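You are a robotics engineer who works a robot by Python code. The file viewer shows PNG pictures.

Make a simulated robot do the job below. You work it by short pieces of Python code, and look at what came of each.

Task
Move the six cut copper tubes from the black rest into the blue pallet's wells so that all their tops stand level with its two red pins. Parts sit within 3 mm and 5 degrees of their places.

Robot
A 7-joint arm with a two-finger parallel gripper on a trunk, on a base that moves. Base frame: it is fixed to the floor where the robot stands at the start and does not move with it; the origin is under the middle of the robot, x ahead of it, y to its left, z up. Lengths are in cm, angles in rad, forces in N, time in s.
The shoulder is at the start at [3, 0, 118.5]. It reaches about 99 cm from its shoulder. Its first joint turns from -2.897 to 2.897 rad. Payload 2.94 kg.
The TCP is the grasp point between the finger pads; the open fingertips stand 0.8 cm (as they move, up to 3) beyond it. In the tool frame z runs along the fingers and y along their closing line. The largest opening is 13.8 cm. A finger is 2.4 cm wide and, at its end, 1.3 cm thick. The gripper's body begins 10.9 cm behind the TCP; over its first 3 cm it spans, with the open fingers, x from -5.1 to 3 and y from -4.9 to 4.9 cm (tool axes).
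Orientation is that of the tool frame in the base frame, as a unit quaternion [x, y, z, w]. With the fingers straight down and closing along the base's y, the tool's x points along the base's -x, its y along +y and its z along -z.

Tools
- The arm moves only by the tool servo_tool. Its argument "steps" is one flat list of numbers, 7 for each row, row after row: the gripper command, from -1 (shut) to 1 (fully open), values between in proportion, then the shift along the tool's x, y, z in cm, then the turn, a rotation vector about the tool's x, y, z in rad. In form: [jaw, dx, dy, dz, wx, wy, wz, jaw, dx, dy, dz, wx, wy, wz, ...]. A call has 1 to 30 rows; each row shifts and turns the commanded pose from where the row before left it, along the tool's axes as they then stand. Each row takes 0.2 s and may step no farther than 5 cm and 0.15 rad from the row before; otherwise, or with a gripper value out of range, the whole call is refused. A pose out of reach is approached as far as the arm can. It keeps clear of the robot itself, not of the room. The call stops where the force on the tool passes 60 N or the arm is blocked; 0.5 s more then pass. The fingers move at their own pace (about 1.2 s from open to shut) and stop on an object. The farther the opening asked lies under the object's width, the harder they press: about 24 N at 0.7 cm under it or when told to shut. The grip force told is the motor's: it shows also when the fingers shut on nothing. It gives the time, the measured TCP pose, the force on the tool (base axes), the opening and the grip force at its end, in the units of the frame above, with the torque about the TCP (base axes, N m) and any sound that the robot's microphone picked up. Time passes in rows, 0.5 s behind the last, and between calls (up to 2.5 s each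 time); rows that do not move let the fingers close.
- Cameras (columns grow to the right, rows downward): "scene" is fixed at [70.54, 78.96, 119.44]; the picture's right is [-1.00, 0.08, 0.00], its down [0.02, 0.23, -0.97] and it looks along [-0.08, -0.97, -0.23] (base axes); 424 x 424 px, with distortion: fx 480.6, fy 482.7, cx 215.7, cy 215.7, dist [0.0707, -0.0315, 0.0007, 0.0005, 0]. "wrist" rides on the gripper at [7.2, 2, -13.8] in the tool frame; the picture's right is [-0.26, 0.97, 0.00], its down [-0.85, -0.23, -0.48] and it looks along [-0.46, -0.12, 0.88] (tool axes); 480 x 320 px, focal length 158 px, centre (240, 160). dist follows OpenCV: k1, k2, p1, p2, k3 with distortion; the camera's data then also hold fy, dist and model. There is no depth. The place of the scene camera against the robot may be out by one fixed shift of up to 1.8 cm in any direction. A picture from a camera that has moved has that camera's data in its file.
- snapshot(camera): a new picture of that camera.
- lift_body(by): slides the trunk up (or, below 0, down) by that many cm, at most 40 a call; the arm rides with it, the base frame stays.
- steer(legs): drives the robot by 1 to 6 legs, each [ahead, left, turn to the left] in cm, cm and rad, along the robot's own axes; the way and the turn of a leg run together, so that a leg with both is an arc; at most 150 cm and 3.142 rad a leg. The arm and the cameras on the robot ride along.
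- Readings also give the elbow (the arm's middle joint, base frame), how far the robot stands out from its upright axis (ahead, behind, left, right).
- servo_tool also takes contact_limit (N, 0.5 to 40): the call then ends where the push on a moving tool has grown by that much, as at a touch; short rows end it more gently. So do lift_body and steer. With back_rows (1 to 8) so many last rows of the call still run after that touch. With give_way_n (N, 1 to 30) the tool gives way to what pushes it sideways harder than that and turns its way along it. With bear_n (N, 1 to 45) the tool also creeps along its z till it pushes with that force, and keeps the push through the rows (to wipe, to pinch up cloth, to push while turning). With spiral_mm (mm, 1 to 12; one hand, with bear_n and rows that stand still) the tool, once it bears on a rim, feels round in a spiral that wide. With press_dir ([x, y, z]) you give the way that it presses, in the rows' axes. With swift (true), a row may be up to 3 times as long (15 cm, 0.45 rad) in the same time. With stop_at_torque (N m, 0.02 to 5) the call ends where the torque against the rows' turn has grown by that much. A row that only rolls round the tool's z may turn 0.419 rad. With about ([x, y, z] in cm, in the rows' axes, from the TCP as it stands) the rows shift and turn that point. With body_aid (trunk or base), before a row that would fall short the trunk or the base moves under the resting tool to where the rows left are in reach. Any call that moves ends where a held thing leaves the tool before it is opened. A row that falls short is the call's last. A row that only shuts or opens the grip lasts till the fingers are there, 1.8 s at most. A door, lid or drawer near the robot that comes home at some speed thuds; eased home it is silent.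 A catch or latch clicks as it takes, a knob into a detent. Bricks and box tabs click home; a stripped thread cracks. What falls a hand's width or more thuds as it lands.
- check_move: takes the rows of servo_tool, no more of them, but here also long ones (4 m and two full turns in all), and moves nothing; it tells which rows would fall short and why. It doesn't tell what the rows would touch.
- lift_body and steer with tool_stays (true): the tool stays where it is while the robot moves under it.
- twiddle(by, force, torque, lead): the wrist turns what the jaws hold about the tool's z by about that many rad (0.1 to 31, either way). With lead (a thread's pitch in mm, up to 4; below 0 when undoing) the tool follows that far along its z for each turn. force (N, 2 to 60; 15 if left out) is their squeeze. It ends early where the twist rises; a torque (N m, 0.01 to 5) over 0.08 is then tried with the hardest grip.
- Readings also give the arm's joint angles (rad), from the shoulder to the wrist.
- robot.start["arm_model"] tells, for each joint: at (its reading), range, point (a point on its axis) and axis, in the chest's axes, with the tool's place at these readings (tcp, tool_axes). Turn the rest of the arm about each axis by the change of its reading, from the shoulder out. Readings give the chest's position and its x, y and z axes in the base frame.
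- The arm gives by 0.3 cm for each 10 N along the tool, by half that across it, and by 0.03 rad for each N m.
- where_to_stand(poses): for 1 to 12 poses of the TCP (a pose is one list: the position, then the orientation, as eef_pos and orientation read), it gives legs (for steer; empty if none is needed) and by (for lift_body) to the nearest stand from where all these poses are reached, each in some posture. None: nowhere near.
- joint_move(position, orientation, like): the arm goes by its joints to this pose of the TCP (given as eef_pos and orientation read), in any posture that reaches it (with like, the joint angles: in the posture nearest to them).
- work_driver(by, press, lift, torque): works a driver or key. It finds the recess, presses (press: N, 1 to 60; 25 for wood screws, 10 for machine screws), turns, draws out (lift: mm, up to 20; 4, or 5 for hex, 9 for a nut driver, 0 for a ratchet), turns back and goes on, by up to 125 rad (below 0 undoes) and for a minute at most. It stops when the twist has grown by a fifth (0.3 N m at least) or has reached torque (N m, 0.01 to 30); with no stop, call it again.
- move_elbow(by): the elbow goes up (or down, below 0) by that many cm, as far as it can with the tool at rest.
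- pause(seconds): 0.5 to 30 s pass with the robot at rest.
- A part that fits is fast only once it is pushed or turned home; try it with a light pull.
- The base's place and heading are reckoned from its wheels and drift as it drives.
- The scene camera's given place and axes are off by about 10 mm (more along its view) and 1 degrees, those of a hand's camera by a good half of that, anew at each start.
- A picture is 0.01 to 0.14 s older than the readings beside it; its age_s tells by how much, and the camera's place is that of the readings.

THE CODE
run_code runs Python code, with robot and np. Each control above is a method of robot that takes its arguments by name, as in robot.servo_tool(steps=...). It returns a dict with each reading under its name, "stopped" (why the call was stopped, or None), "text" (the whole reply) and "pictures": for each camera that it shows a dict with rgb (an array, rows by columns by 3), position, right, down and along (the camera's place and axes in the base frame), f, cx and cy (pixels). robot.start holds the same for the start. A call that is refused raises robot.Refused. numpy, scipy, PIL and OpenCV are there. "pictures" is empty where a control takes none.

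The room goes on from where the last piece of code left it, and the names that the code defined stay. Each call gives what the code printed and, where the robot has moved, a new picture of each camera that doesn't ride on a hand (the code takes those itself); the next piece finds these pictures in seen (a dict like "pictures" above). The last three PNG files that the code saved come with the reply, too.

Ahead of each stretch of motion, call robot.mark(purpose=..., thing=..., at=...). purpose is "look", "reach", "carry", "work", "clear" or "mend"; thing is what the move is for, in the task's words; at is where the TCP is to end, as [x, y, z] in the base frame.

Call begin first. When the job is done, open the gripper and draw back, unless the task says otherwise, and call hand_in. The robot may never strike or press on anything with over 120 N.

Request:
begin()

```text
The code runs in /workdir/runs/start0.
time_s: 0.0
eef_pos: [42.5, -8.37, 112.75]
orientation: [0.0, 1.0, 0.0, 0.0]
force: [0.8, 0.6, 0.2]
moment: [0.01, 0.02, 0.03]
gripper_width: 13.8
gripper_force: 0.1
joint angles: [0.332, 0.127, 0.133, 1.943, -0.019, 1.072, -0.188]
elbow: [11.0, -2.32, 153.72]
trunk travel left (down, up): [-40.5, 4.9]
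robot x, y, heading: [-0.08, -0.09, 0.004]
stands out: [47.5, 28.3, 28.3, 28.3]
chest position: [0.1, -0.03, 118.48]
chest axes: [[1.0, 0.0, 0.0], [0.0, 1.0, 0.0], [0.0, 0.0, 1.0]]
at 0 s; pictures: scene
```

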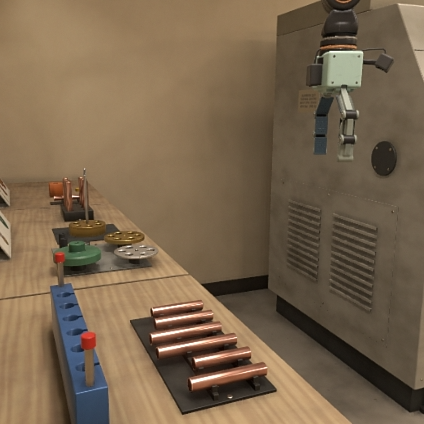

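```python
import numpy as np, cv2, json
from PIL import Image
print(robot.start.keys())
for k,v in robot.start.items():
    if k!='pictures': print(k, v)
s=robot.snapshot(camera='scene'); w=robot.snapshot(camera='wrist')
print(s['text']); print(w['text'])
ps=s['pictures']['scene']; pw=w['pictures']['wrist']
print({k:v for k,v in ps.items() if k!='rgb'})
print({k:v for k,v in pw.items() if k!='rgb'})
Image.fromarray(ps['rgb']).resize((1272,1272),Image.LANCZOS).save('s.png')
Image.fromarray(pw['rgb']).resize((1440,960),Image.LANCZOS).save('w.png')
```

```text
dict_keys(['stopped', 'text', 'time_s', 'eef_pos', 'orientation', 'force', 'moment', 'gripper_width', 'gripper_force', 'joint angles', 'elbow', 'trunk travel left (down, up)', 'robot x, y, heading', 'stands out', 'chest position', 'chest axes', 'pictures', 'arm_model'])
stopped None
text time_s: 0.0
eef_pos: [42.5, -8.37, 112.75]
orientation: [0.0, 1.0, 0.0, 0.0]
force: [0.8, 0.6, 0.2]
moment: [0.01, 0.02, 0.03]
gripper_width: 13.8
gripper_force: 0.1
joint angles: [0.332, 0.127, 0.133, 1.943, -0.019, 1.072, -0.188]
elbow: [11.0, -2.32, 153.72]
trunk travel left (down, up): [-40.5, 4.9]
robot x, y, heading: [-0.08, -0.09, 0.004]
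stands out: [47.5, 28.3, 28.3, 28.3]
chest position: [0.1, -0.03, 118.48]
chest axes: [[1.0, 0.0, 0.0], [0.0, 1.0, 0.0], [0.0, 0.0, 1.0]]
time_s 0.0
eef_pos [42.5, -8.37, 112.75]
orientation [0.0, 1.0, 0.0, 0.0]
force [0.8, 0.6, 0.2]
moment [0.01, 0.02, 0.03]
gripper_width 13.8
gripper_force 0.1
joint angles [0.332, 0.127, 0.133, 1.943, -0.019, 1.072, -0.188]
elbow [11.0, -2.32, 153.72]
trunk travel left (down, up) [-40.5, 4.9]
robot x, y, heading [-0.08, -0.09, 0.004]
stands out [47.5, 28.3, 28.3, 28.3]
chest position [0.1, -0.03, 118.48]
chest axes [[1.0, 0.0, 0.0], [0.0, 1.0, 0.0], [0.0, 0.0, 1.0]]
arm_model {'at': [0.33091, 0.12776, 0.13352, 1.94325, -0.01937, 1.07198, -0.18919], 'range': [[-2.86234, 2.86234], [-1.46608, 2.05949], [-2.56563, 2.56563], [0.03491, 2.56563], [-2.86234, 2.86234], [-2.00713, 2.00713], [-3.00197, 3.00197]], 'point': [[3.0, 0.0, -14.0], [3.0, 0.0, 0.0], [4.3, -0.45, 10.71], [10.66, -2.15, 35.28], [21.92, -4.37, 32.92], [42.44, -8.31, 21.53], [42.44, -8.31, 14.53]], 'axis': [[0.0, 0.0, -1.0], [0.3248, 0.9458, 0.0], [0.1205, -0.0414, 0.9919], [0.1971, 0.9802, 0.0169], [0.8624, -0.1652, -0.4785], [0.188, 0.9822, -0.0001], [-0.0001, -0.0001, -1.0]], 'slides': [False, False, False, False, False, False, False], 'tcp': [42.44, -8.31, -5.67], 'tool_axes': [[-1.0, 0.0, 0.0001], [0.0, 1.0, -0.0001], [-0.0001, -0.0001, -1.0]]}
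taken
taken
{'position': array([ 70.54,  78.96, 119.44]), 'right': array([-0.9967,  0.0806,  0.    ]), 'down': array([ 0.0182,  0.2251, -0.9742]), 'along': array([-0.0785, -0.971 , -0.2258]), 'f': 480.6, 'cx': 215.7, 'cy': 215.7, 'fy': 482.7, 'dist': array([ 0.0707, -0.0315,  0.0007,  0.0005,  0.    ]), 'model': 'radial', 'age_s': 0.048}
{'position': array([ 35.21,  -6.3 , 126.7 ]), 'right': array([2.624e-01, 9.650e-01, 1.000e-04]), 'down': array([ 0.8484, -0.2307,  0.4764]), 'along': array([ 0.4597, -0.125 , -0.8792]), 'f': 158.3, 'cx': 240.0, 'cy': 160.0, 'age_s': 0.036}
at 0 s; pictures: s.png, w.png
```

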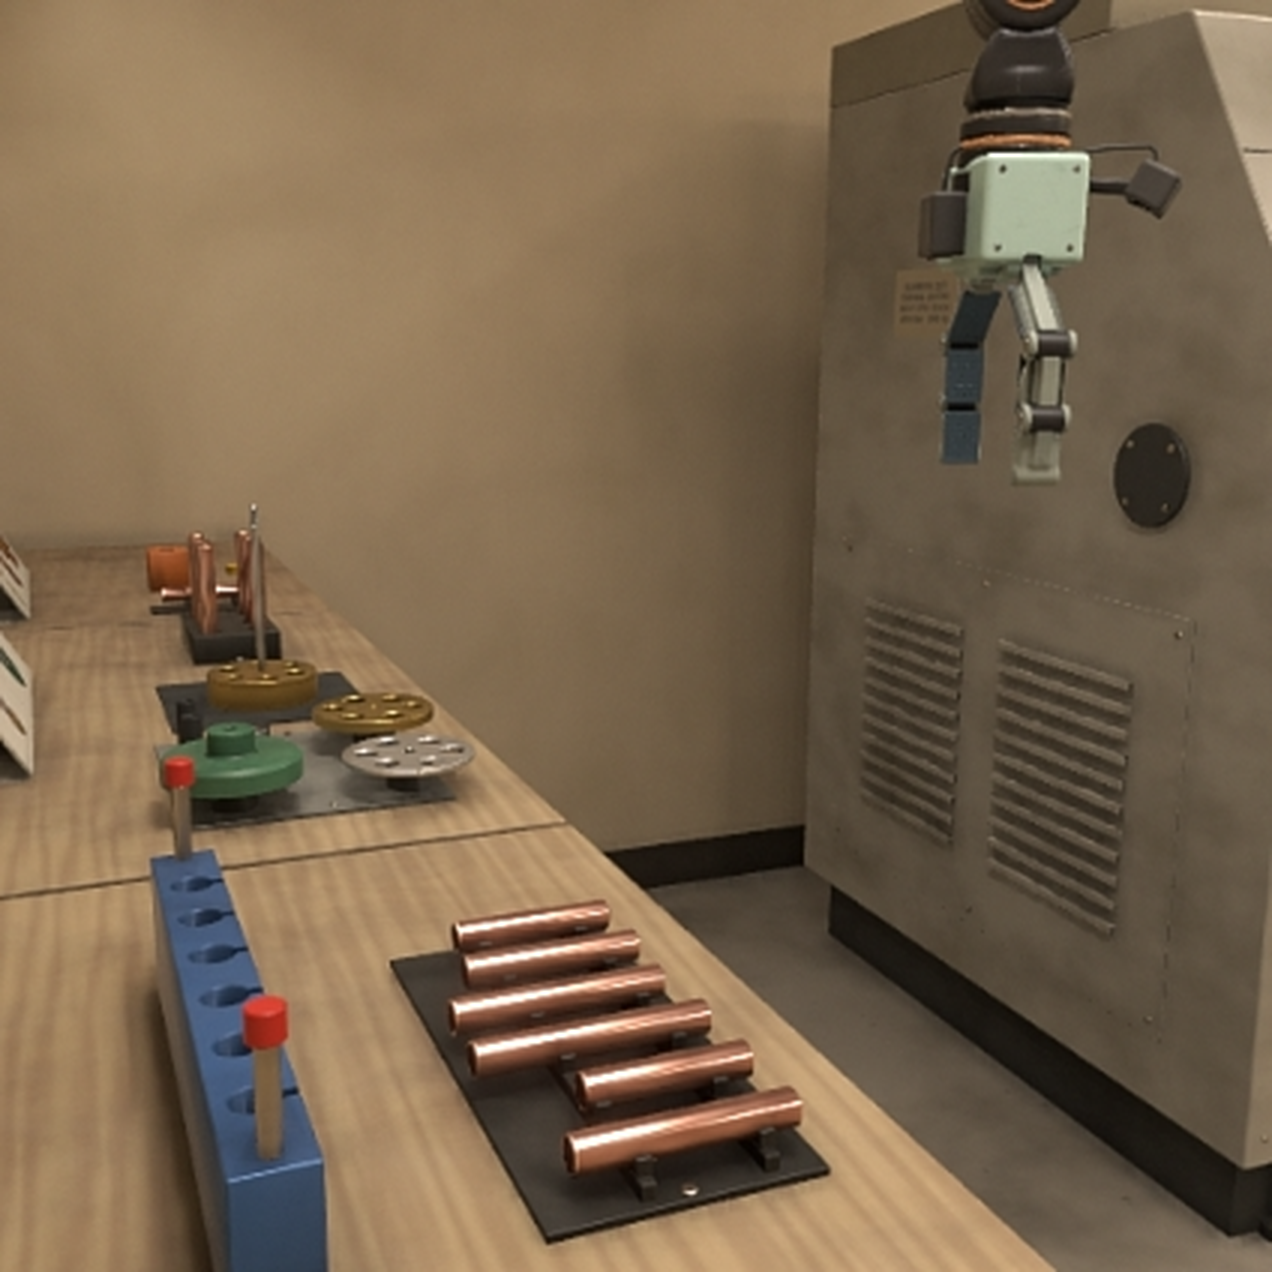

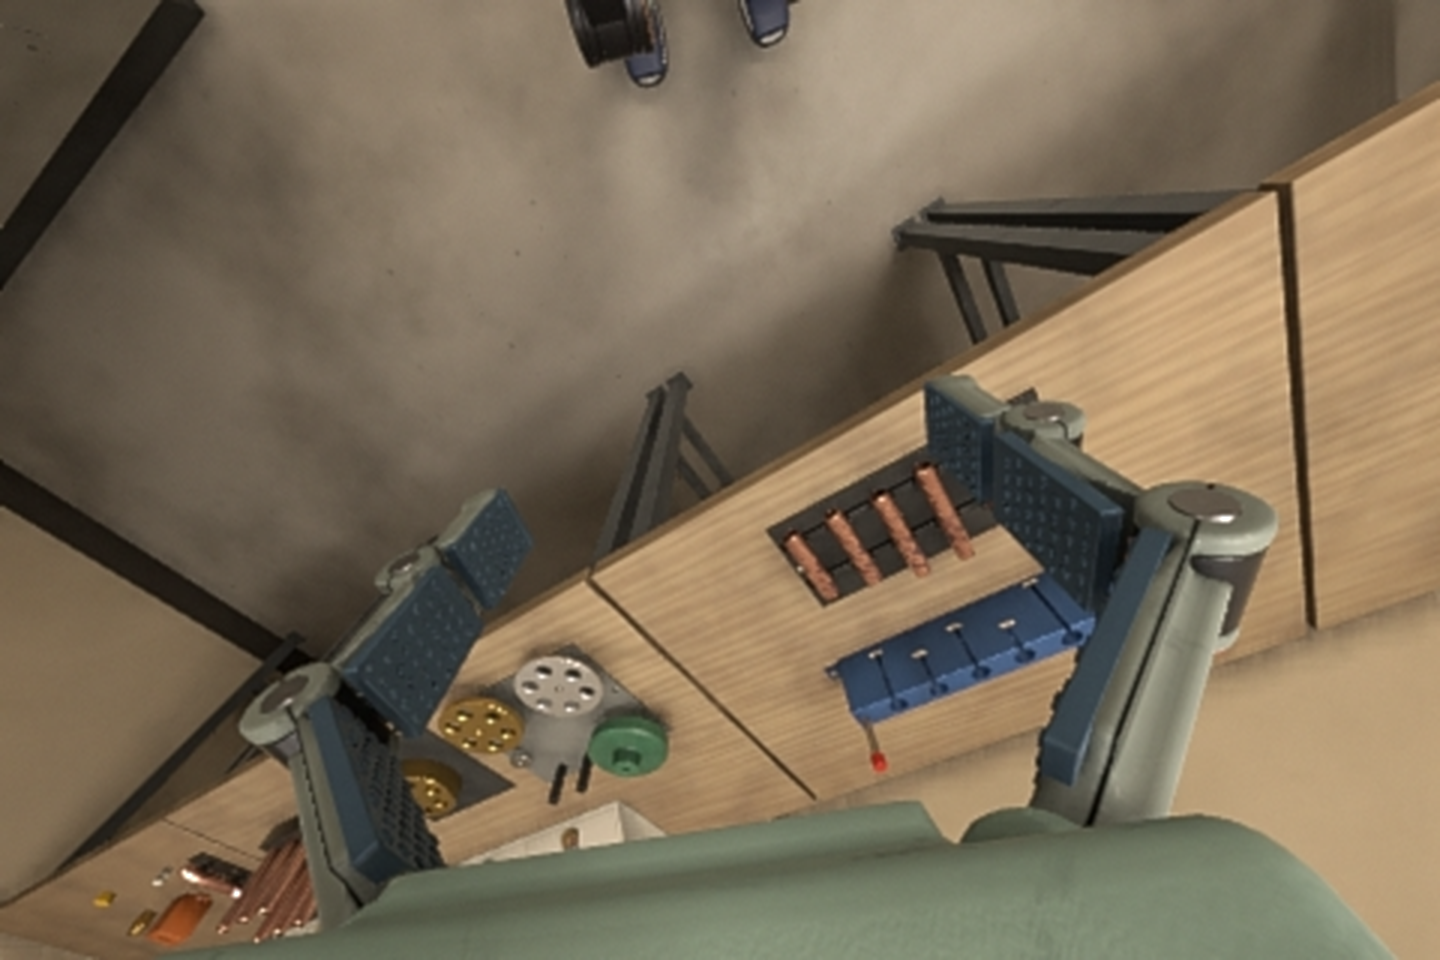

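```python
from scipy.spatial.transform import Rotation as Rot
def snap(cam,n=1):
    ims=[];p=None
    for i in range(n):
        p=robot.snapshot(camera=cam)['pictures'][cam]; ims.append(p['rgb'].astype(float))
    p=dict(p); p['avg']=np.mean(ims,0); p['sd']=np.std(ims,0).mean()
    return p
def crop(p,x0,y0,x1,y1,k,name,grid=10,gain=1.0,gamma=1.0):
    im=p.get('avg',p['rgb']).astype(np.float32)
    c=im[y0:y1,x0:x1]
    c=cv2.resize(c,None,fx=k,fy=k,interpolation=cv2.INTER_CUBIC)
    c=np.clip(255*(np.clip(c*gain,0,255)/255)**gamma,0,255).astype(np.uint8).copy()
    if grid:
        for x in range((x0//grid+1)*grid,x1,grid):
            X=int((x-x0+0.5)*k); cv2.line(c,(X,0),(X,8),(255,255,0),1); cv2.putText(c,str(x),(X-12,20),0,0.4,(255,255,0),1)
        for y in range((y0//grid+1)*grid,y1,grid):
            Y=int((y-y0+0.5)*k); cv2.line(c,(0,Y),(8,Y),(255,255,0),1); cv2.putText(c,str(y),(10,Y+4),0,0.4,(255,255,0),1)
    if name: Image.fromarray(c).save(name)
    return c
S0=snap('scene',8); W0=snap('wrist',8)
print(S0['sd'],W0['sd'])
crop(S0,120,285,290,424,8,'a.png')
crop(S0,30,240,130,424,7,'b.png')
crop(W0,245,120,385,270,8,'c.png')
```

```text
0.7142422494502837 5.29301984127523
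at 0 s; pictures: a.png, b.png, c.png
```

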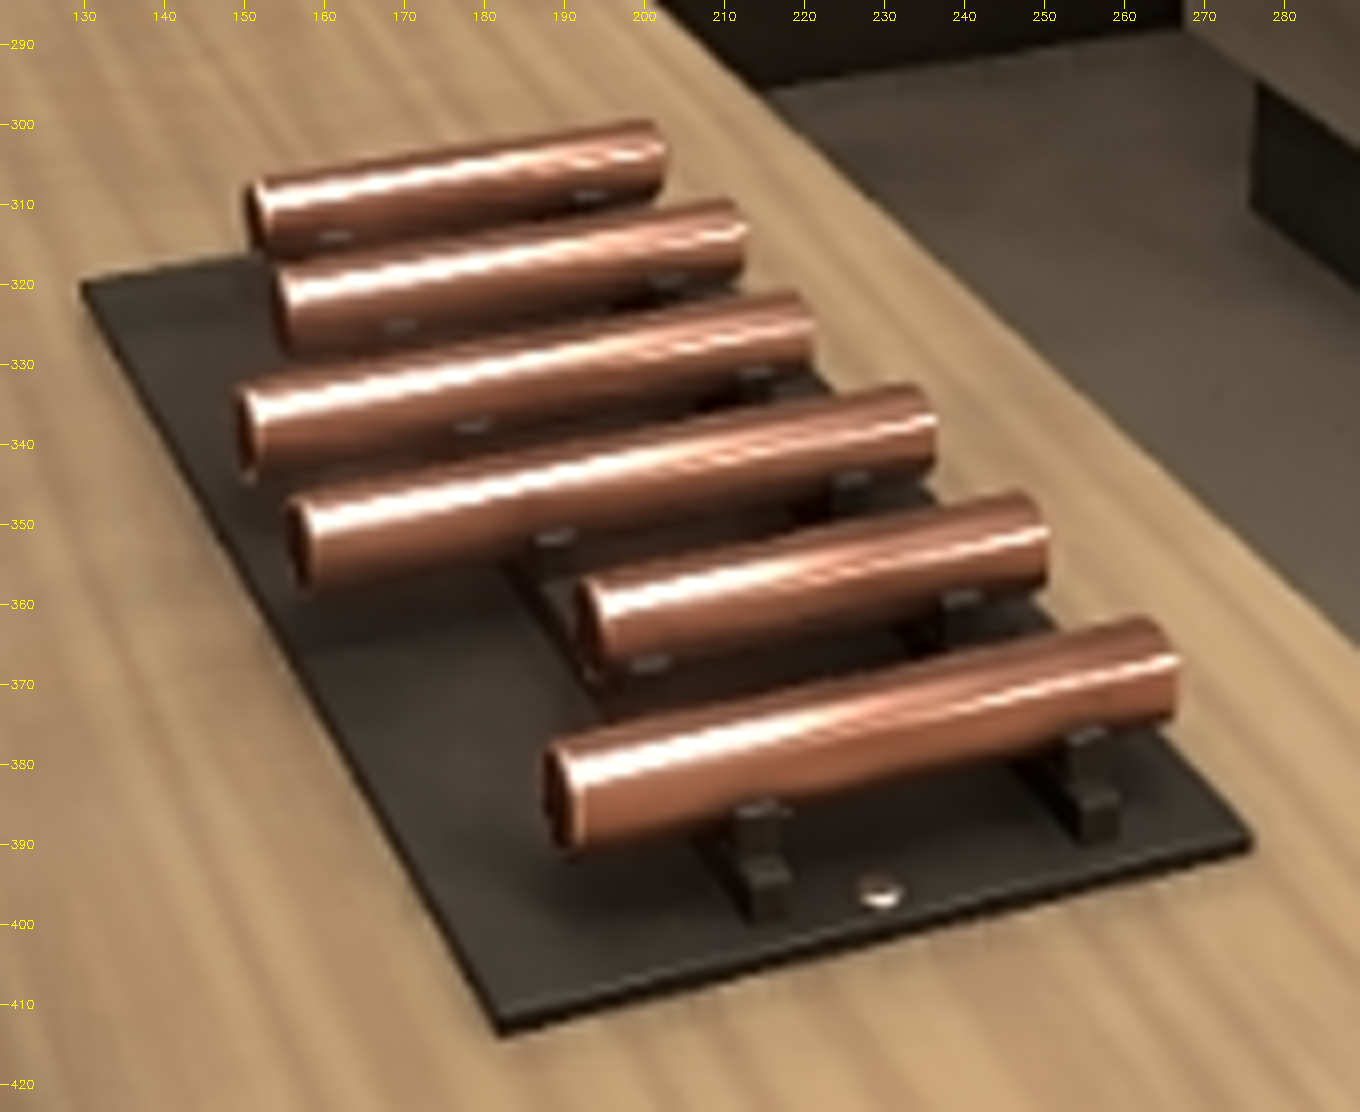

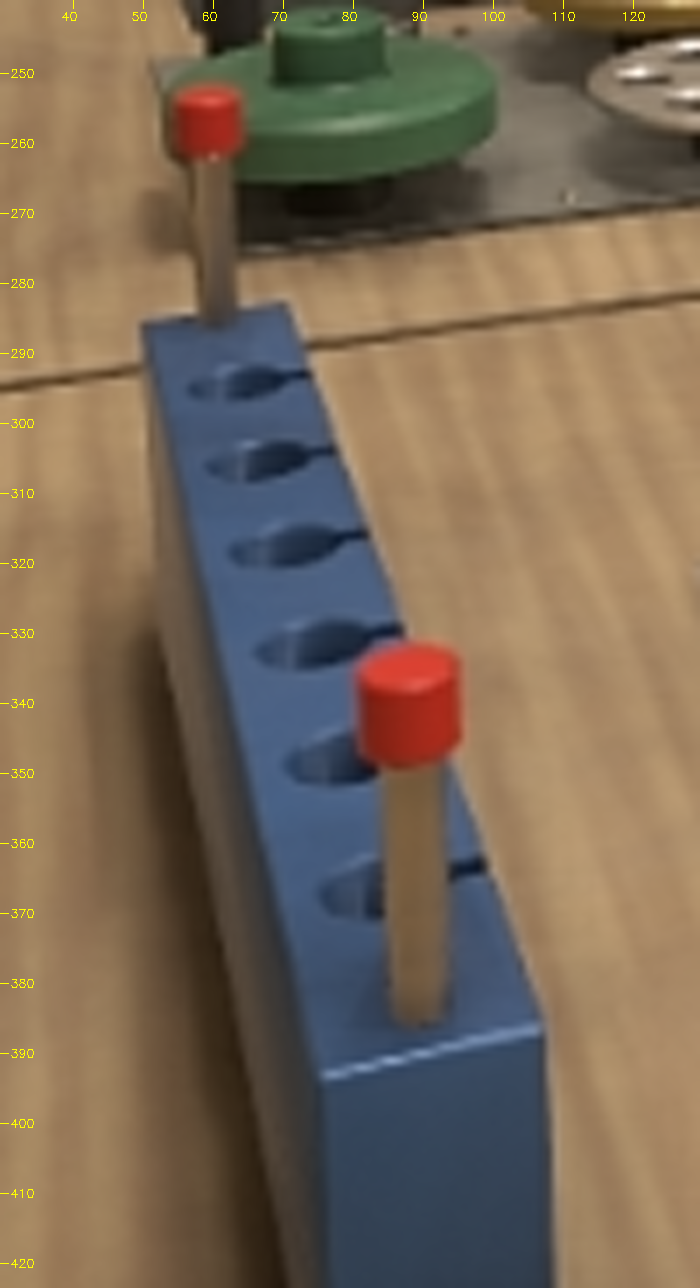

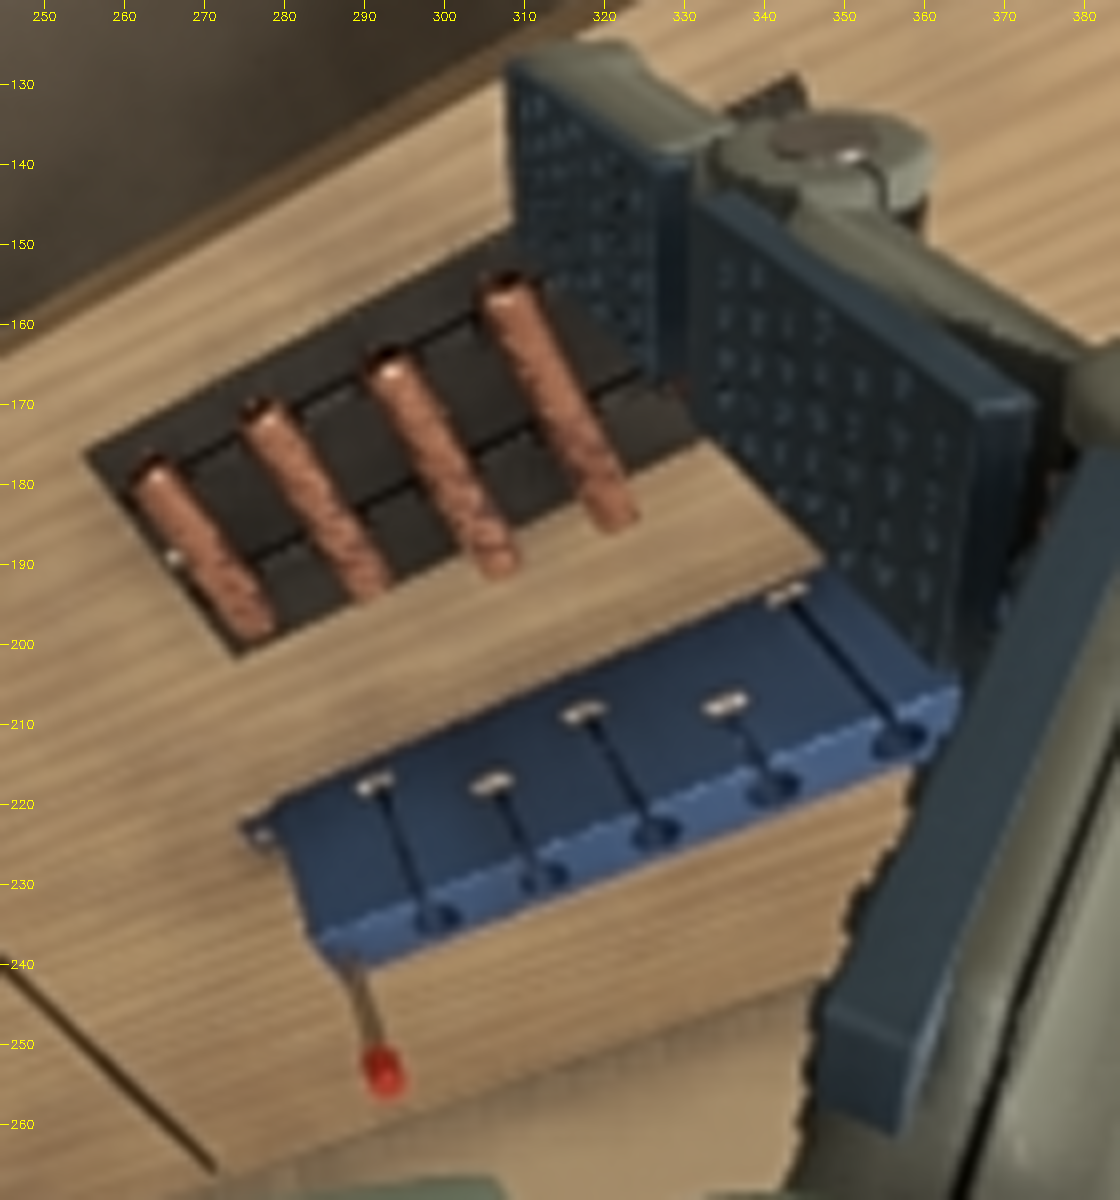

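```python
def ray(p,u,v):
    if 'dist' in p:
        K=np.array([[p['f'],0,p['cx']],[0,p['fy'],p['cy']],[0,0,1]])
        xy=cv2.undistortPoints(np.array([[[u,v]]],float),K,np.array(p['dist']))[0,0]
    else: xy=np.array([(u-p['cx'])/p['f'],(v-p['cy'])/p['f']])
    d=p['right']*xy[0]+p['down']*xy[1]+p['along']
    return np.array(p['position'],float),d/np.linalg.norm(d)
def proj(p,P):
    P=np.atleast_2d(P)-p['position']
    c=np.stack([P@p['right'],P@p['down'],P@p['along']],1)
    if 'dist' in p:
        K=np.array([[p['f'],0,p['cx']],[0,p['fy'],p['cy']],[0,0,1]])
        return cv2.projectPoints(c,np.zeros(3),np.zeros(3),K,np.array(p['dist']))[0][:,0]
    return np.stack([p['cx']+p['f']*c[:,0]/c[:,2],p['cy']+p['f']*c[:,1]/c[:,2]],1)
def tri(rays):
    A=np.zeros((3,3));b=np.zeros(3)
    for o,d in rays:
        M=np.eye(3)-np.outer(d,d);A+=M;b+=M@o
    P=np.linalg.solve(A,b)
    return P,[np.linalg.norm(np.cross(P-o,d)) for o,d in rays]
def onz(p,u,v,z):
    o,d=ray(p,u,v); return o+d*(z-o[2])/d[2]
np.set_printoptions(precision=2,suppress=True)
A=lambda X,Y:(X/8+120,Y/8+285)
B=lambda X,Y:(X/7+30,Y/7+240)
C=lambda X,Y:(X/8+245,Y/8+120)
pairs={'w0':(B(238,382),C(436,918)),'w1':(B(258,461),C(543,877)),'w2':(B(286,546),C(656,832)),'w3':(B(316,644),C(774,788)),'w4':(B(348,757),C(899,740)),
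'pin0top':(B(208,94),C(386,1082)),'pal_front0':(B(288,302),C(311,937)),'pal_back0':(B(141,323),C(347,983)),
'rest_far0':(A(80,285),C(238,659)),'rest_near5':(A(1252,836),C(797,73)),
't0far':(A(258,215),C(258,628)),'t0near':(A(655,156),C(149,470)),
't1far':(A(285,310),C(374,588)),'t1near':(A(735,240),C(261,412)),
't2far':(A(248,433),C(499,565)),'t2near':(A(800,333),C(385,360)),
't3far':(A(302,545),C(617,518)),'t3near':(A(922,428),C(507,286)),
}
for k,(a,b) in pairs.items():
    P,e=tri([ray(S0,*a),ray(W0,*b)]); print(k,P,np.array(e))
```

```text
w0 [89.96  1.18 88.77] [0.48 0.48]
w1 [88.45  6.01 88.77] [0.45 0.45]
w2 [86.79 10.85 88.84] [0.38 0.38]
w3 [85.21 15.65 88.92] [0.38 0.38]
w4 [83.64 20.5  88.97] [0.33 0.33]
pin0top [91.22 -2.99 94.73] [0.55 0.55]
pal_front0 [89.99 -4.46 88.64] [0.49 0.49]
pal_back0 [93.36 -3.28 88.77] [0.61 0.61]
rest_far0 [79.98 -4.67 80.85] [0.47 0.47]
rest_near5 [57.28 19.91 80.99] [0.07 0.07]
t0far [75.94 -3.53 83.05] [0.66 0.66]
t0near [66.67 -6.59 82.66] [0.52 0.52]
t1far [75.06  1.71 83.12] [0.56 0.56]
t1near [65.1  -1.62 82.69] [0.46 0.46]
t2far [75.49  7.13 82.99] [0.44 0.44]
t2near [64.   3.5 82.8] [0.35 0.35]
t3far [74.17 12.09 83.15] [0.36 0.36]
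t3near [61.91  8.36 82.97] [0.25 0.25]
at 0 s; pictures: none, as the robot has not moved
```

```python
T={0:((258,215),(655,156)),1:((285,310),(735,240)),2:((248,433),(800,333)),3:((302,545),(922,428)),4:((592,627),(1034,540)),5:((563,797),(1163,667))}
for k,(a,b) in T.items():
    f=onz(S0,*A(*a),82.9);n=onz(S0,*A(*b),82.9); print(k,f,n,np.linalg.norm(f-n),np.degrees(np.arctan2(*(f-n)[1::-1])))
# well marks
ang=np.radians(18.1); e1=np.array([np.cos(ang),np.sin(ang),0]); e2=np.array([-np.sin(ang),np.cos(ang),0])
p0=onz(W0,*C(311,937),88.7)
for m in [(375,784),(492,783),(584,712),(724,704),(786,595)]:
    o,d=ray(W0,*C(*m)); P=o+d*((p0-o)@e1)/(d@e1); print(P,94.7-P[2])
crop(S0,290,20,410,180,7,'a.png')
print(proj(S0,[[42.5,-8.37-6.9,111.95],[42.5,-8.37+6.9,111.95]]))
print(proj(W0,[[42.5+a,-8.37+b,111.95] for a in(-1.2,1.2) for b in (-6.9,6.9)]))
crop(W0,70,110,440,320,4,'b.png')
```

```text
0 [75.44 -2.73 82.9 ] [66.34 -5.23 82.9 ] 9.439896311333968 15.324699633073529
1 [74.63  2.15 82.9 ] [64.8  -0.51 82.9 ] 10.183917687284419 15.107445116362113
2 [75.14  7.59 82.9 ] [63.77  4.15 82.9 ] 11.882099100600485 16.856153199676015
3 [73.9  12.11 82.9 ] [61.71  8.51 82.9 ] 12.714086762393814 16.459145634237224
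4 [68.56 15.5  82.9 ] [60.13 13.06 82.9 ] 8.77860052706164 16.123636008056405
5 [69.24 20.81 82.9 ] [58.51 17.62 82.9 ] 11.191578025820082 16.536523056342993
[89.13  0.42 82.34] 12.359447517644
[87.52  5.35 84.8 ] 9.90192321211076
[85.9  10.31 83.15] 11.551788353132096
[84.24 15.39 85.54] 9.155134797526827
[82.68 20.16 81.52] 13.1763984647734
[[318.74 142.39]
 [342.3  148.69]]
[[173.83 161.96]
 [305.32 128.95]
 [183.43 179.76]
 [307.02 150.87]]
at 0 s; pictures: a.png, b.png
```

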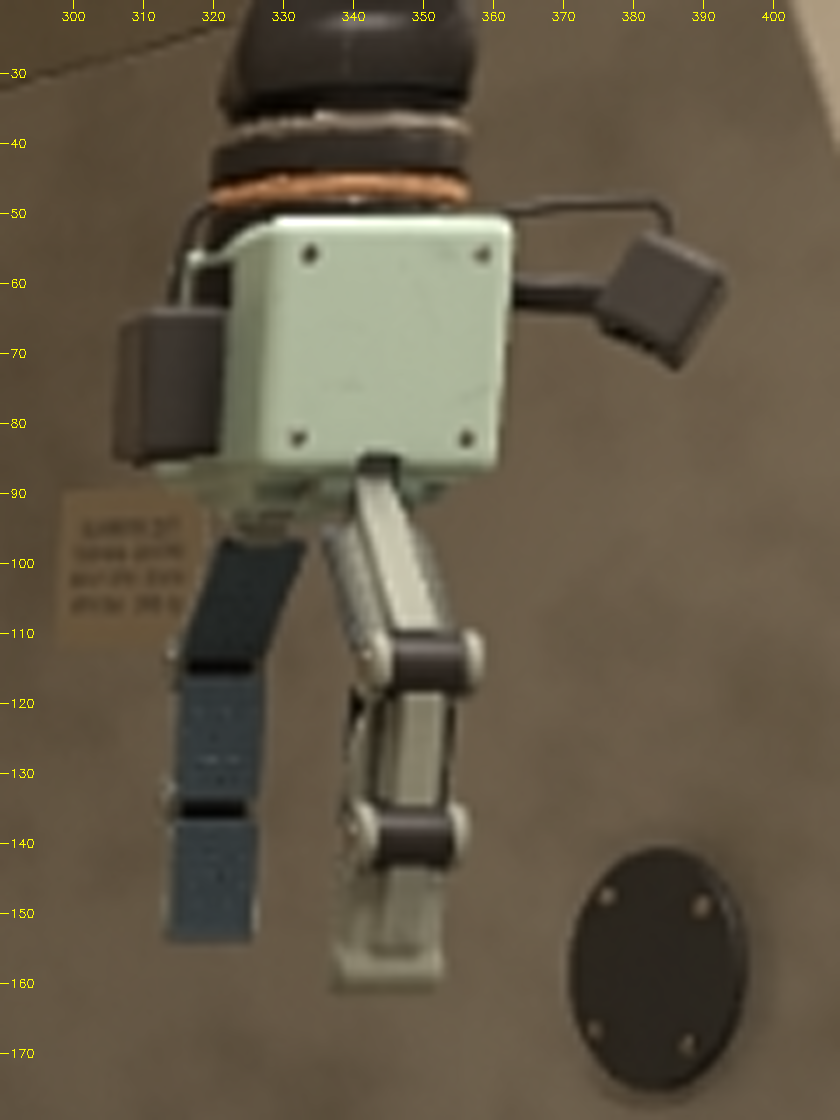

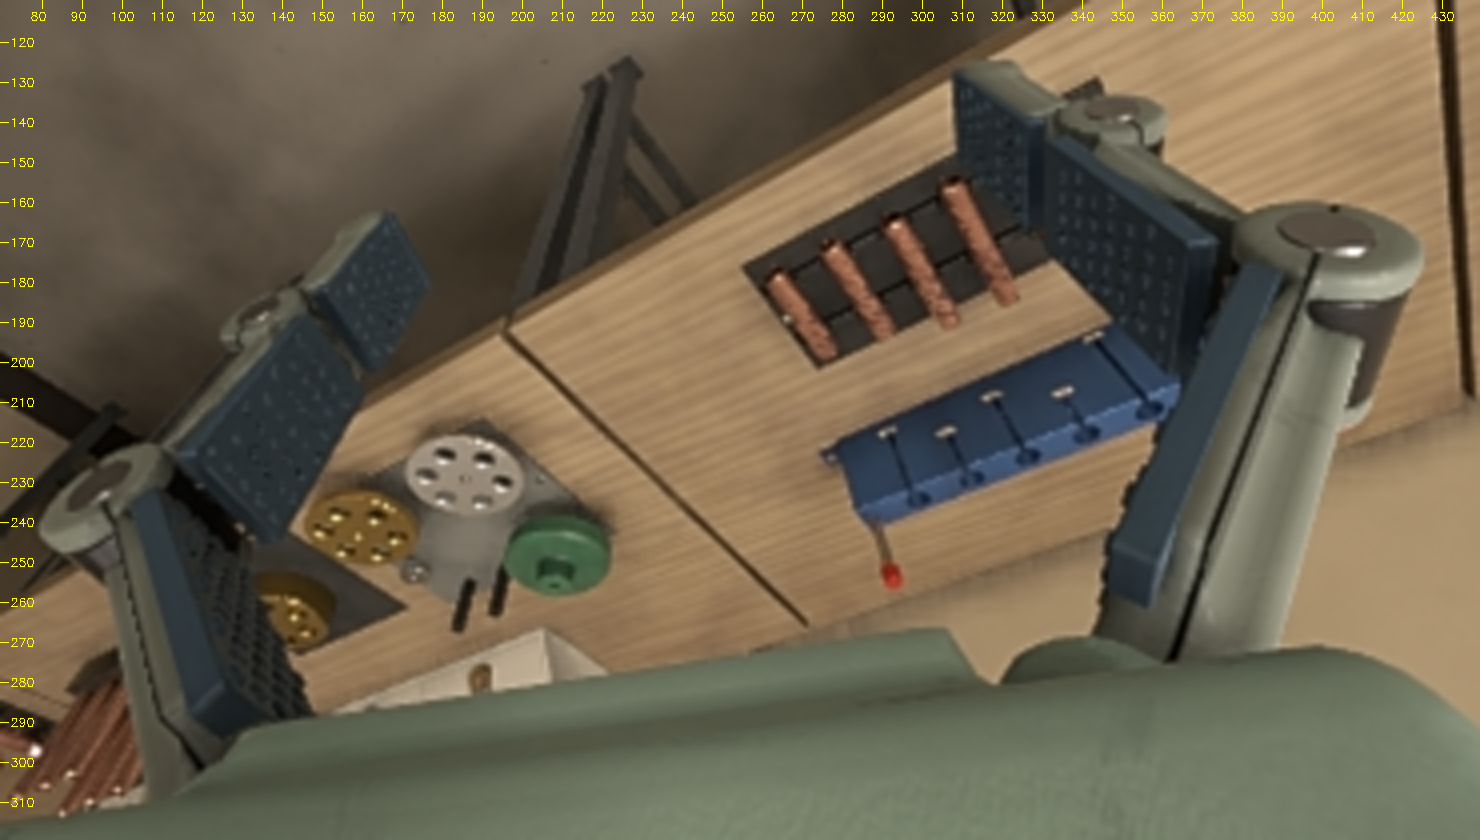

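```python
print(onz(W0,197,191,80.6)@e1, onz(W0,426,64,80.6)@e1)
robot.mark(purpose='reach',thing='copper tubes on the black rest',at=[63.5,-3.0,112.75])
r=robot.steer(legs=[[19.1,-11.1,0.31]])
print(r['text'])
S1=snap('scene',8); W1=snap('wrist',16)
crop(W1,0,0,480,320,3,'w.png',grid=20)
```

```text
54.55153279926057 55.10756321147239
time_s: 1.9
eef_pos: [63.83, -3.6, 112.8]
orientation: [-0.15, 0.989, -0.001, 0.0]
force: [0.3, 0.5, -1.1]
moment: [0.03, -0.01, 0.02]
gripper_width: 13.8
gripper_force: 0.1
joint angles: [0.332, 0.127, 0.133, 1.943, -0.019, 1.072, -0.188]
elbow: [31.56, -7.11, 153.68]
trunk travel left (down, up): [-40.5, 4.9]
robot x, y, heading: [20.74, -8.09, 0.298]
stands out: [47.6, 28.3, 28.3, 28.3]
chest position: [20.94, -8.28, 118.52]
chest axes: [[0.9547, 0.2975, -0.0003], [-0.2975, 0.9547, 0.0001], [0.0003, 0.0, 1.0]]
at 2 s; pictures: scene, w.png
```

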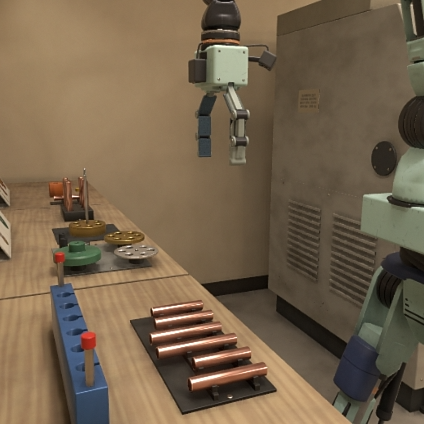

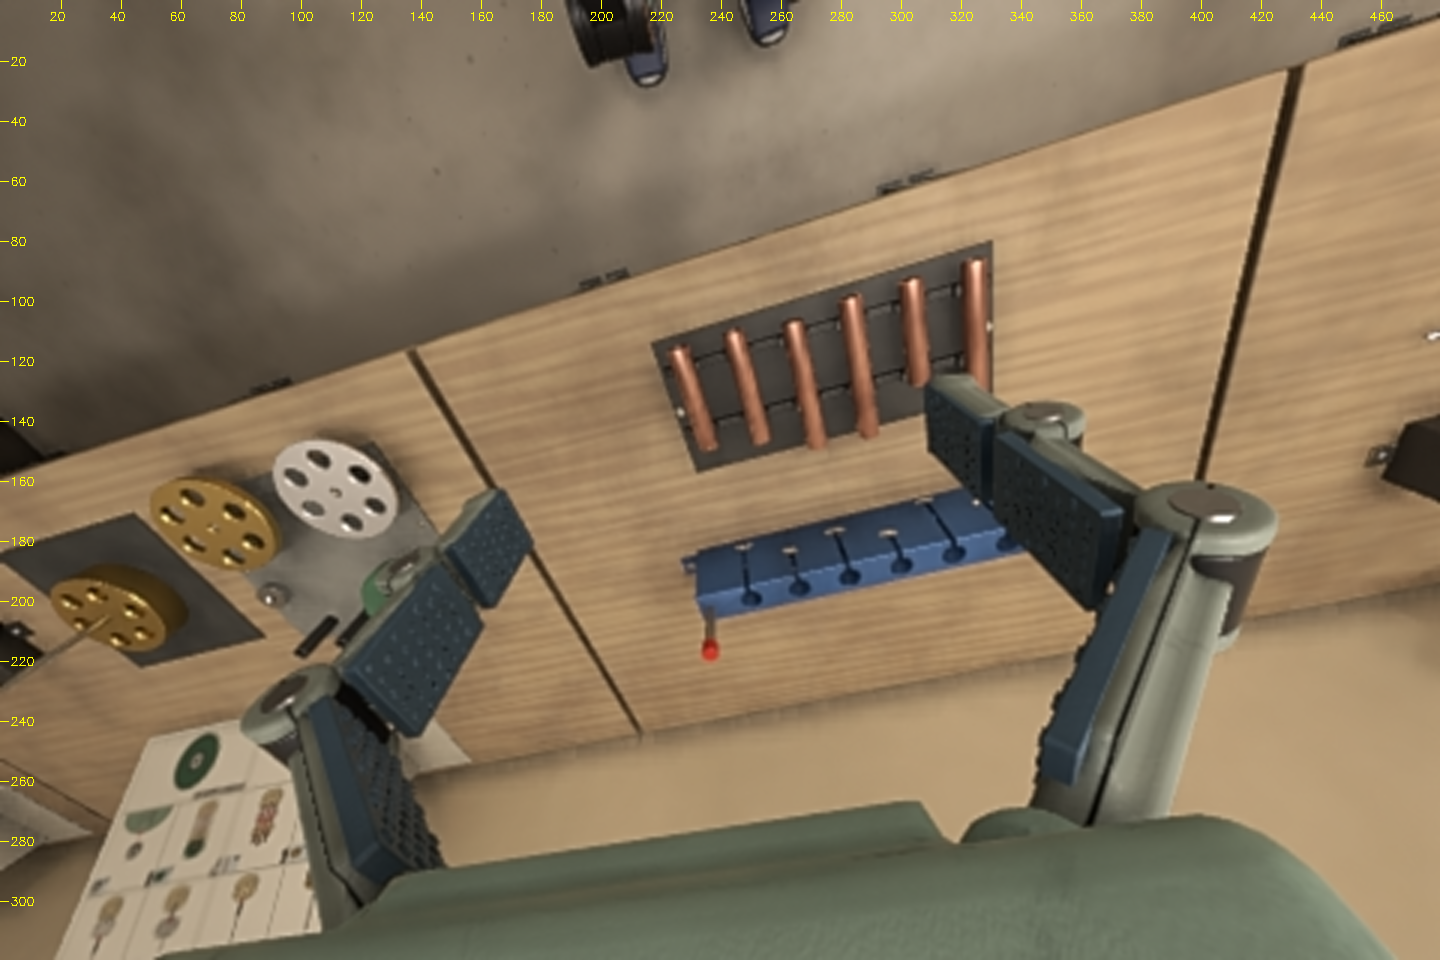

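```python
R1=r
print({k:repr(v) for k,v in W1.items() if k not in('rgb','avg')})
print(robot.snapshot(camera='wrist').keys())
print([list(W1[k]) for k in ('position','right','down','along')], r['orientation'], r['eef_pos'])
crop(W1,210,70,350,165,10,'a.png')
crop(W1,215,150,355,230,10,'b.png')
crop(S1,170,20,290,180,7,'c.png')
```

```text
{'position': 'array([ 56.46,  -3.9 , 126.69])', 'right': 'array([-0.04,  1.  , -0.  ])', 'down': 'array([0.88, 0.03, 0.48])', 'along': 'array([ 0.48,  0.02, -0.88])', 'f': '158.3', 'cx': '240.0', 'cy': '160.0', 'age_s': '0.053', 'sd': 'np.float64(6.756825284950976)'}
dict_keys(['stopped', 'text', 'taken', 'pictures'])
[[np.float64(56.46), np.float64(-3.9), np.float64(126.69)], [np.float64(-0.0382), np.float64(0.9993), np.float64(-0.0002)], [np.float64(0.8791), np.float64(0.0337), np.float64(0.4754)], [np.float64(0.4751), np.float64(0.018), np.float64(-0.8798)]] [-0.15, 0.989, -0.001, 0.0] [63.83, -3.6, 112.8]
at 2 s; pictures: a.png, b.png, c.png
```

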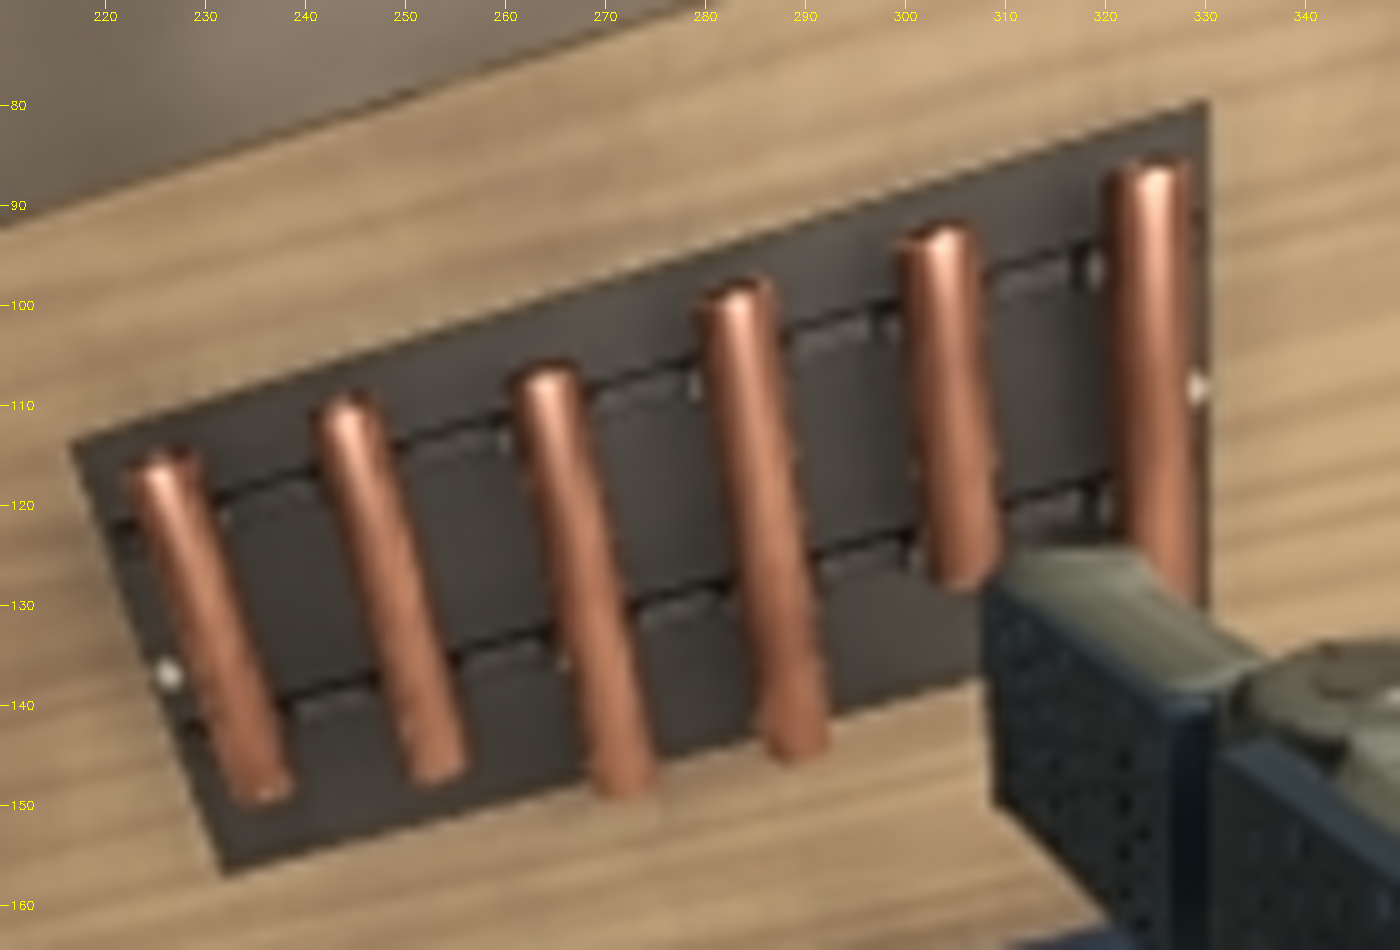

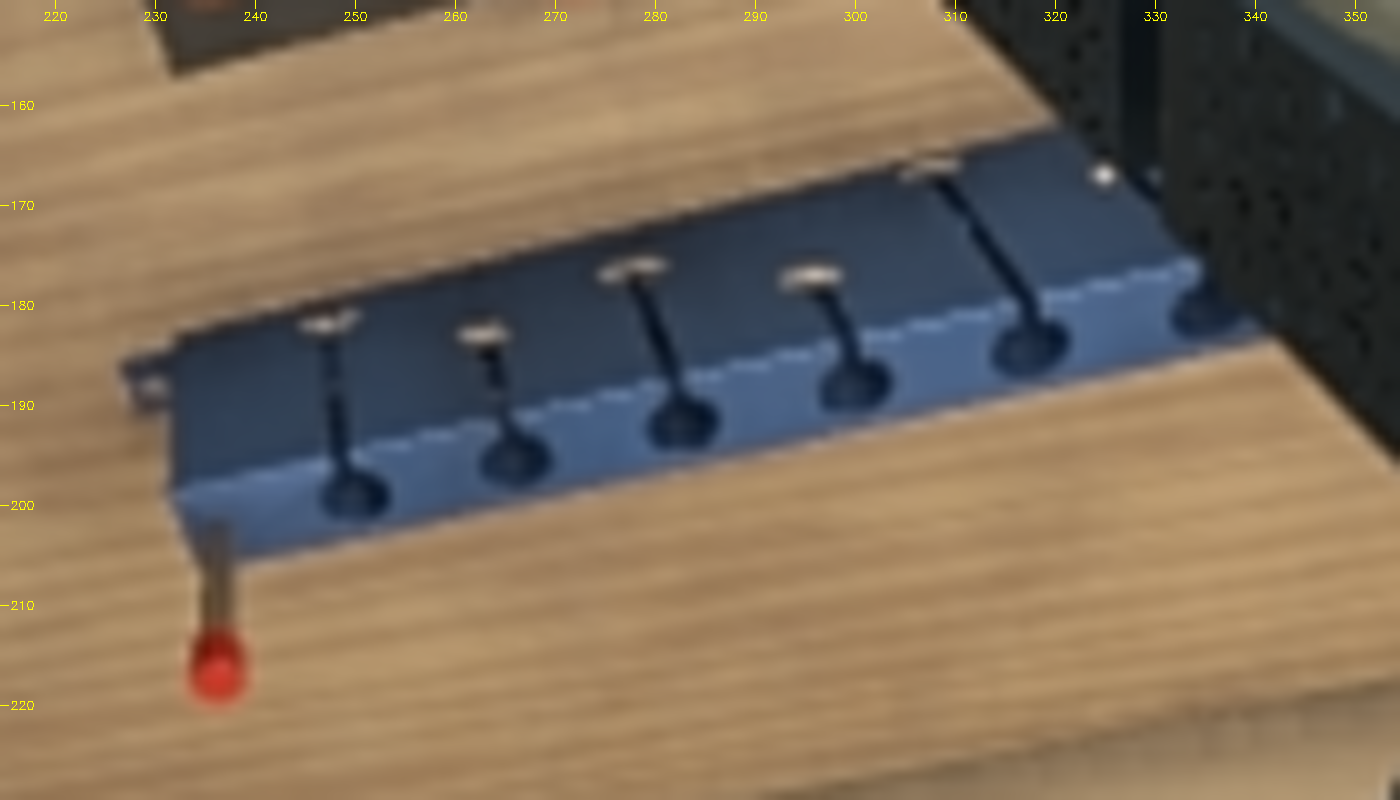

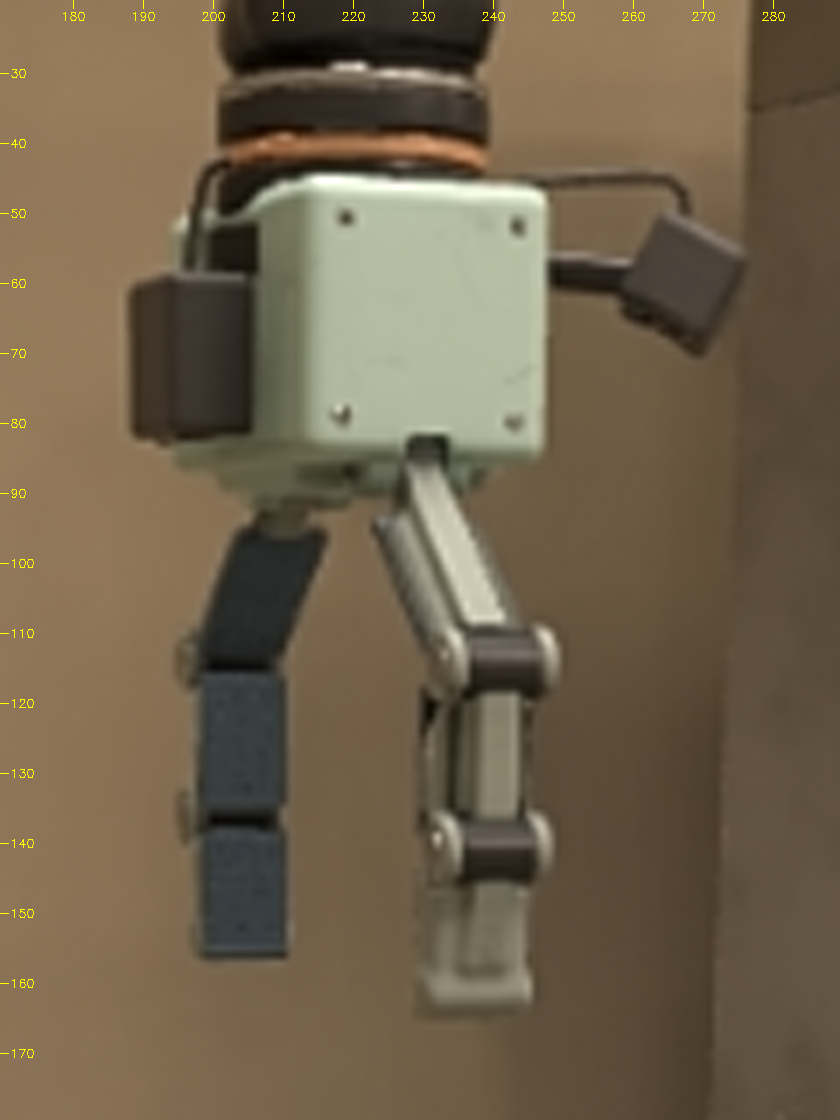

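```python
D=lambda X,Y:(X/10+210,Y/10+70)
E=lambda X,Y:(X/10+215,Y/10+150)
o1={'w0':E(355,494),'w1':E(516,459),'w2':E(683,423),'w3':E(855,385),'w4':E(1030,347),'pin0top':E(218,680),'pal_front0':E(168,494),'pal_back0':E(203,575),
'rest_far0':D(222,878),'rest_near5':D(1210,98),'rest_near0':D(68,442)}
for k in o1:
    if k in pairs:
        a,b=pairs[k]
        P,e=tri([ray(W0,*b),ray(W1,*o1[k])]); P2,e2_=tri([ray(S0,*a),ray(W1,*o1[k])]); print(k,P,np.array(e),P2,np.array(e2_))
UP=np.array([0,0,1.])
def Rtool(pitch_deg,yaw):
    # pitch 0: straight down, + : fingers lean forward
    f=np.array([np.cos(yaw),np.sin(yaw),0]); l=np.array([-np.sin(yaw),np.cos(yaw),0]); a=np.radians(pitch_deg)
    z=np.sin(a)*f-np.cos(a)*UP; x=np.cross(l,z)
    return np.stack([x,l,z],1)
def pose(r): return np.array(r['eef_pos'],float),Rot.from_quat(r['orientation']).as_matrix()
def jaw(w): return float(np.clip(w/13.8*2-1,-1,1))
def rows_from(p,R,poses):
    out=[]
    for (q,Q,j) in poses:
        d=R.T@(q-p); w=Rot.from_matrix(R.T@Q).as_rotvec()
        out+= [float(j)]+[float(x) for x in d]+[float(x) for x in w]; p,R=q,Q
    return out
def lin(p,R,q,Q,j,ds=4.0,da=0.14,n=None):
    w=Rot.from_matrix(R.T@Q).as_rotvec()
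    if n is None: n=int(max(1,np.ceil(np.linalg.norm(q-p)/ds),np.ceil(np.linalg.norm(w)/da)))
    return [(p+(q-p)*i/n,R@Rot.from_rotvec(w*i/n).as_matrix(),j) for i in range(1,n+1)]
p,R=pose(R1)
for tp,wp in [([74.5,6.8,85],[88.5,0.7,103]),([75,-3.8,85],[87,5.5,100]),([68,20.5,85],[85.3,10.4,102]),([74,1.4,85],[80.6,25,101])]:
    a=(np.array(tp),Rtool(-20,0.31),0); b=(np.array(wp),Rtool(70,0.31),0)
    ps=lin(p,R,a[0],a[1],0,n=4)+lin(a[0],a[1],b[0],b[1],0,n=12)+[(b[0]-[0,0,8],b[1],0)]
    print(robot.check_move(steps=rows_from(p,R,ps))['text'])
```

```text
w0 [90.89  0.95 88.74] [0.23 0.23] [90.25  0.74 88.59] [0.6 0.6]
w1 [89.35  5.85 88.67] [0.21 0.21] [88.71  5.61 88.59] [0.55 0.55]
w2 [87.96 10.89 88.42] [0.2 0.2] [87.05 10.5  88.69] [0.52 0.52]
w3 [86.12 15.71 88.66] [0.15 0.15] [85.42 15.39 88.77] [0.47 0.47]
w4 [84.54 20.65 88.62] [0.16 0.16] [83.84 20.24 88.81] [0.42 0.42]
pin0top [92.77 -3.22 94.53] [0.23 0.23] [91.55 -3.4  94.67] [0.74 0.74]
pal_front0 [91.41 -4.85 88.34] [0.34 0.34] [90.4  -5.1  88.48] [0.73 0.73]
pal_back0 [94.16 -3.67 89.05] [0.32 0.32] [93.74 -3.92 88.52] [0.74 0.74]
rest_far0 [80.09 -5.15 81.48] [0.37 0.37] [80.19 -5.49 80.36] [0.5 0.5]
rest_near5 [56.75 19.26 81.89] [0.14 0.14] [57.02 19.6  80.81] [0.25 0.25]
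every row is in reach
every row is in reach
every row is in reach
every row is in reach
at 2 s; pictures: scene
```

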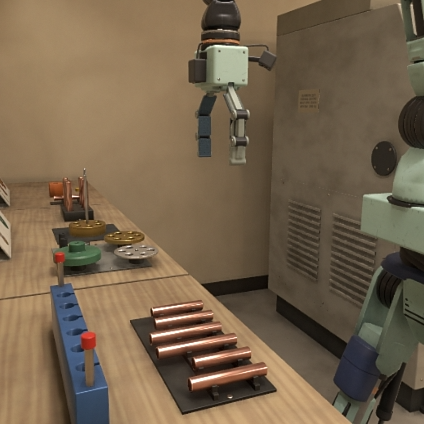

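```python
LOG=[]
cur={'p':pose(R1)[0],'R':pose(R1)[1]}
def go(poses,**kw):
    r=robot.servo_tool(steps=rows_from(cur['p'],cur['R'],poses),**kw)
    p,R=pose(r)
    print('stopped',r['stopped'],'t',r['time_s'],'pos',p,'err',p-poses[-1][0],'rot err',np.degrees(Rot.from_matrix(R@poses[-1][1].T).as_rotvec()),'F',r['force'],'M',r['moment'],'w',r['gripper_width'],r['gripper_force'],'q',r['joint angles'])
    if r['stopped']: cur['p'],cur['R']=p,R; print(r['text'])
    else: cur['p'],cur['R']=poses[-1][0].copy(),poses[-1][1].copy()
    cur['r']=r; LOG.append(r)
    return r
V={0:dict(S=S0,W=W0,r=robot.start),1:dict(S=S1,W=W1,r=R1)}
def look(n=12):
    i=max(V)+1; V[i]=dict(S=snap('scene',4),W=snap('wrist',n),r=cur['r']); print('view',i); return V[i]
tgt=np.array([72.5,5.6,99.0])
robot.mark(purpose='reach',thing='third copper tube from the right',at=[74.6,6.5,84.9])
r=go(lin(cur['p'],cur['R'],tgt,Rtool(-10,0.31),jaw(4.0)))
v=look(16)
crop(v['W'],0,0,480,320,3,'w.png',grid=20)
crop(v['S'],90,80,230,260,7,'c.png')
```

```text
stopped None t 3.4 pos [72.35  5.61 98.9 ] err [-0.15  0.01 -0.1 ] rot err [-0.23  0.3  -0.07] F [-0.3, -0.2, -0.5] M [0.0, -0.06, -0.01] w 3.96 0.1 q [0.138, 0.688, 0.147, 1.541, -0.11, 1.101, 0.038]
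view 2
at 3 s; pictures: scene, w.png, c.png
```

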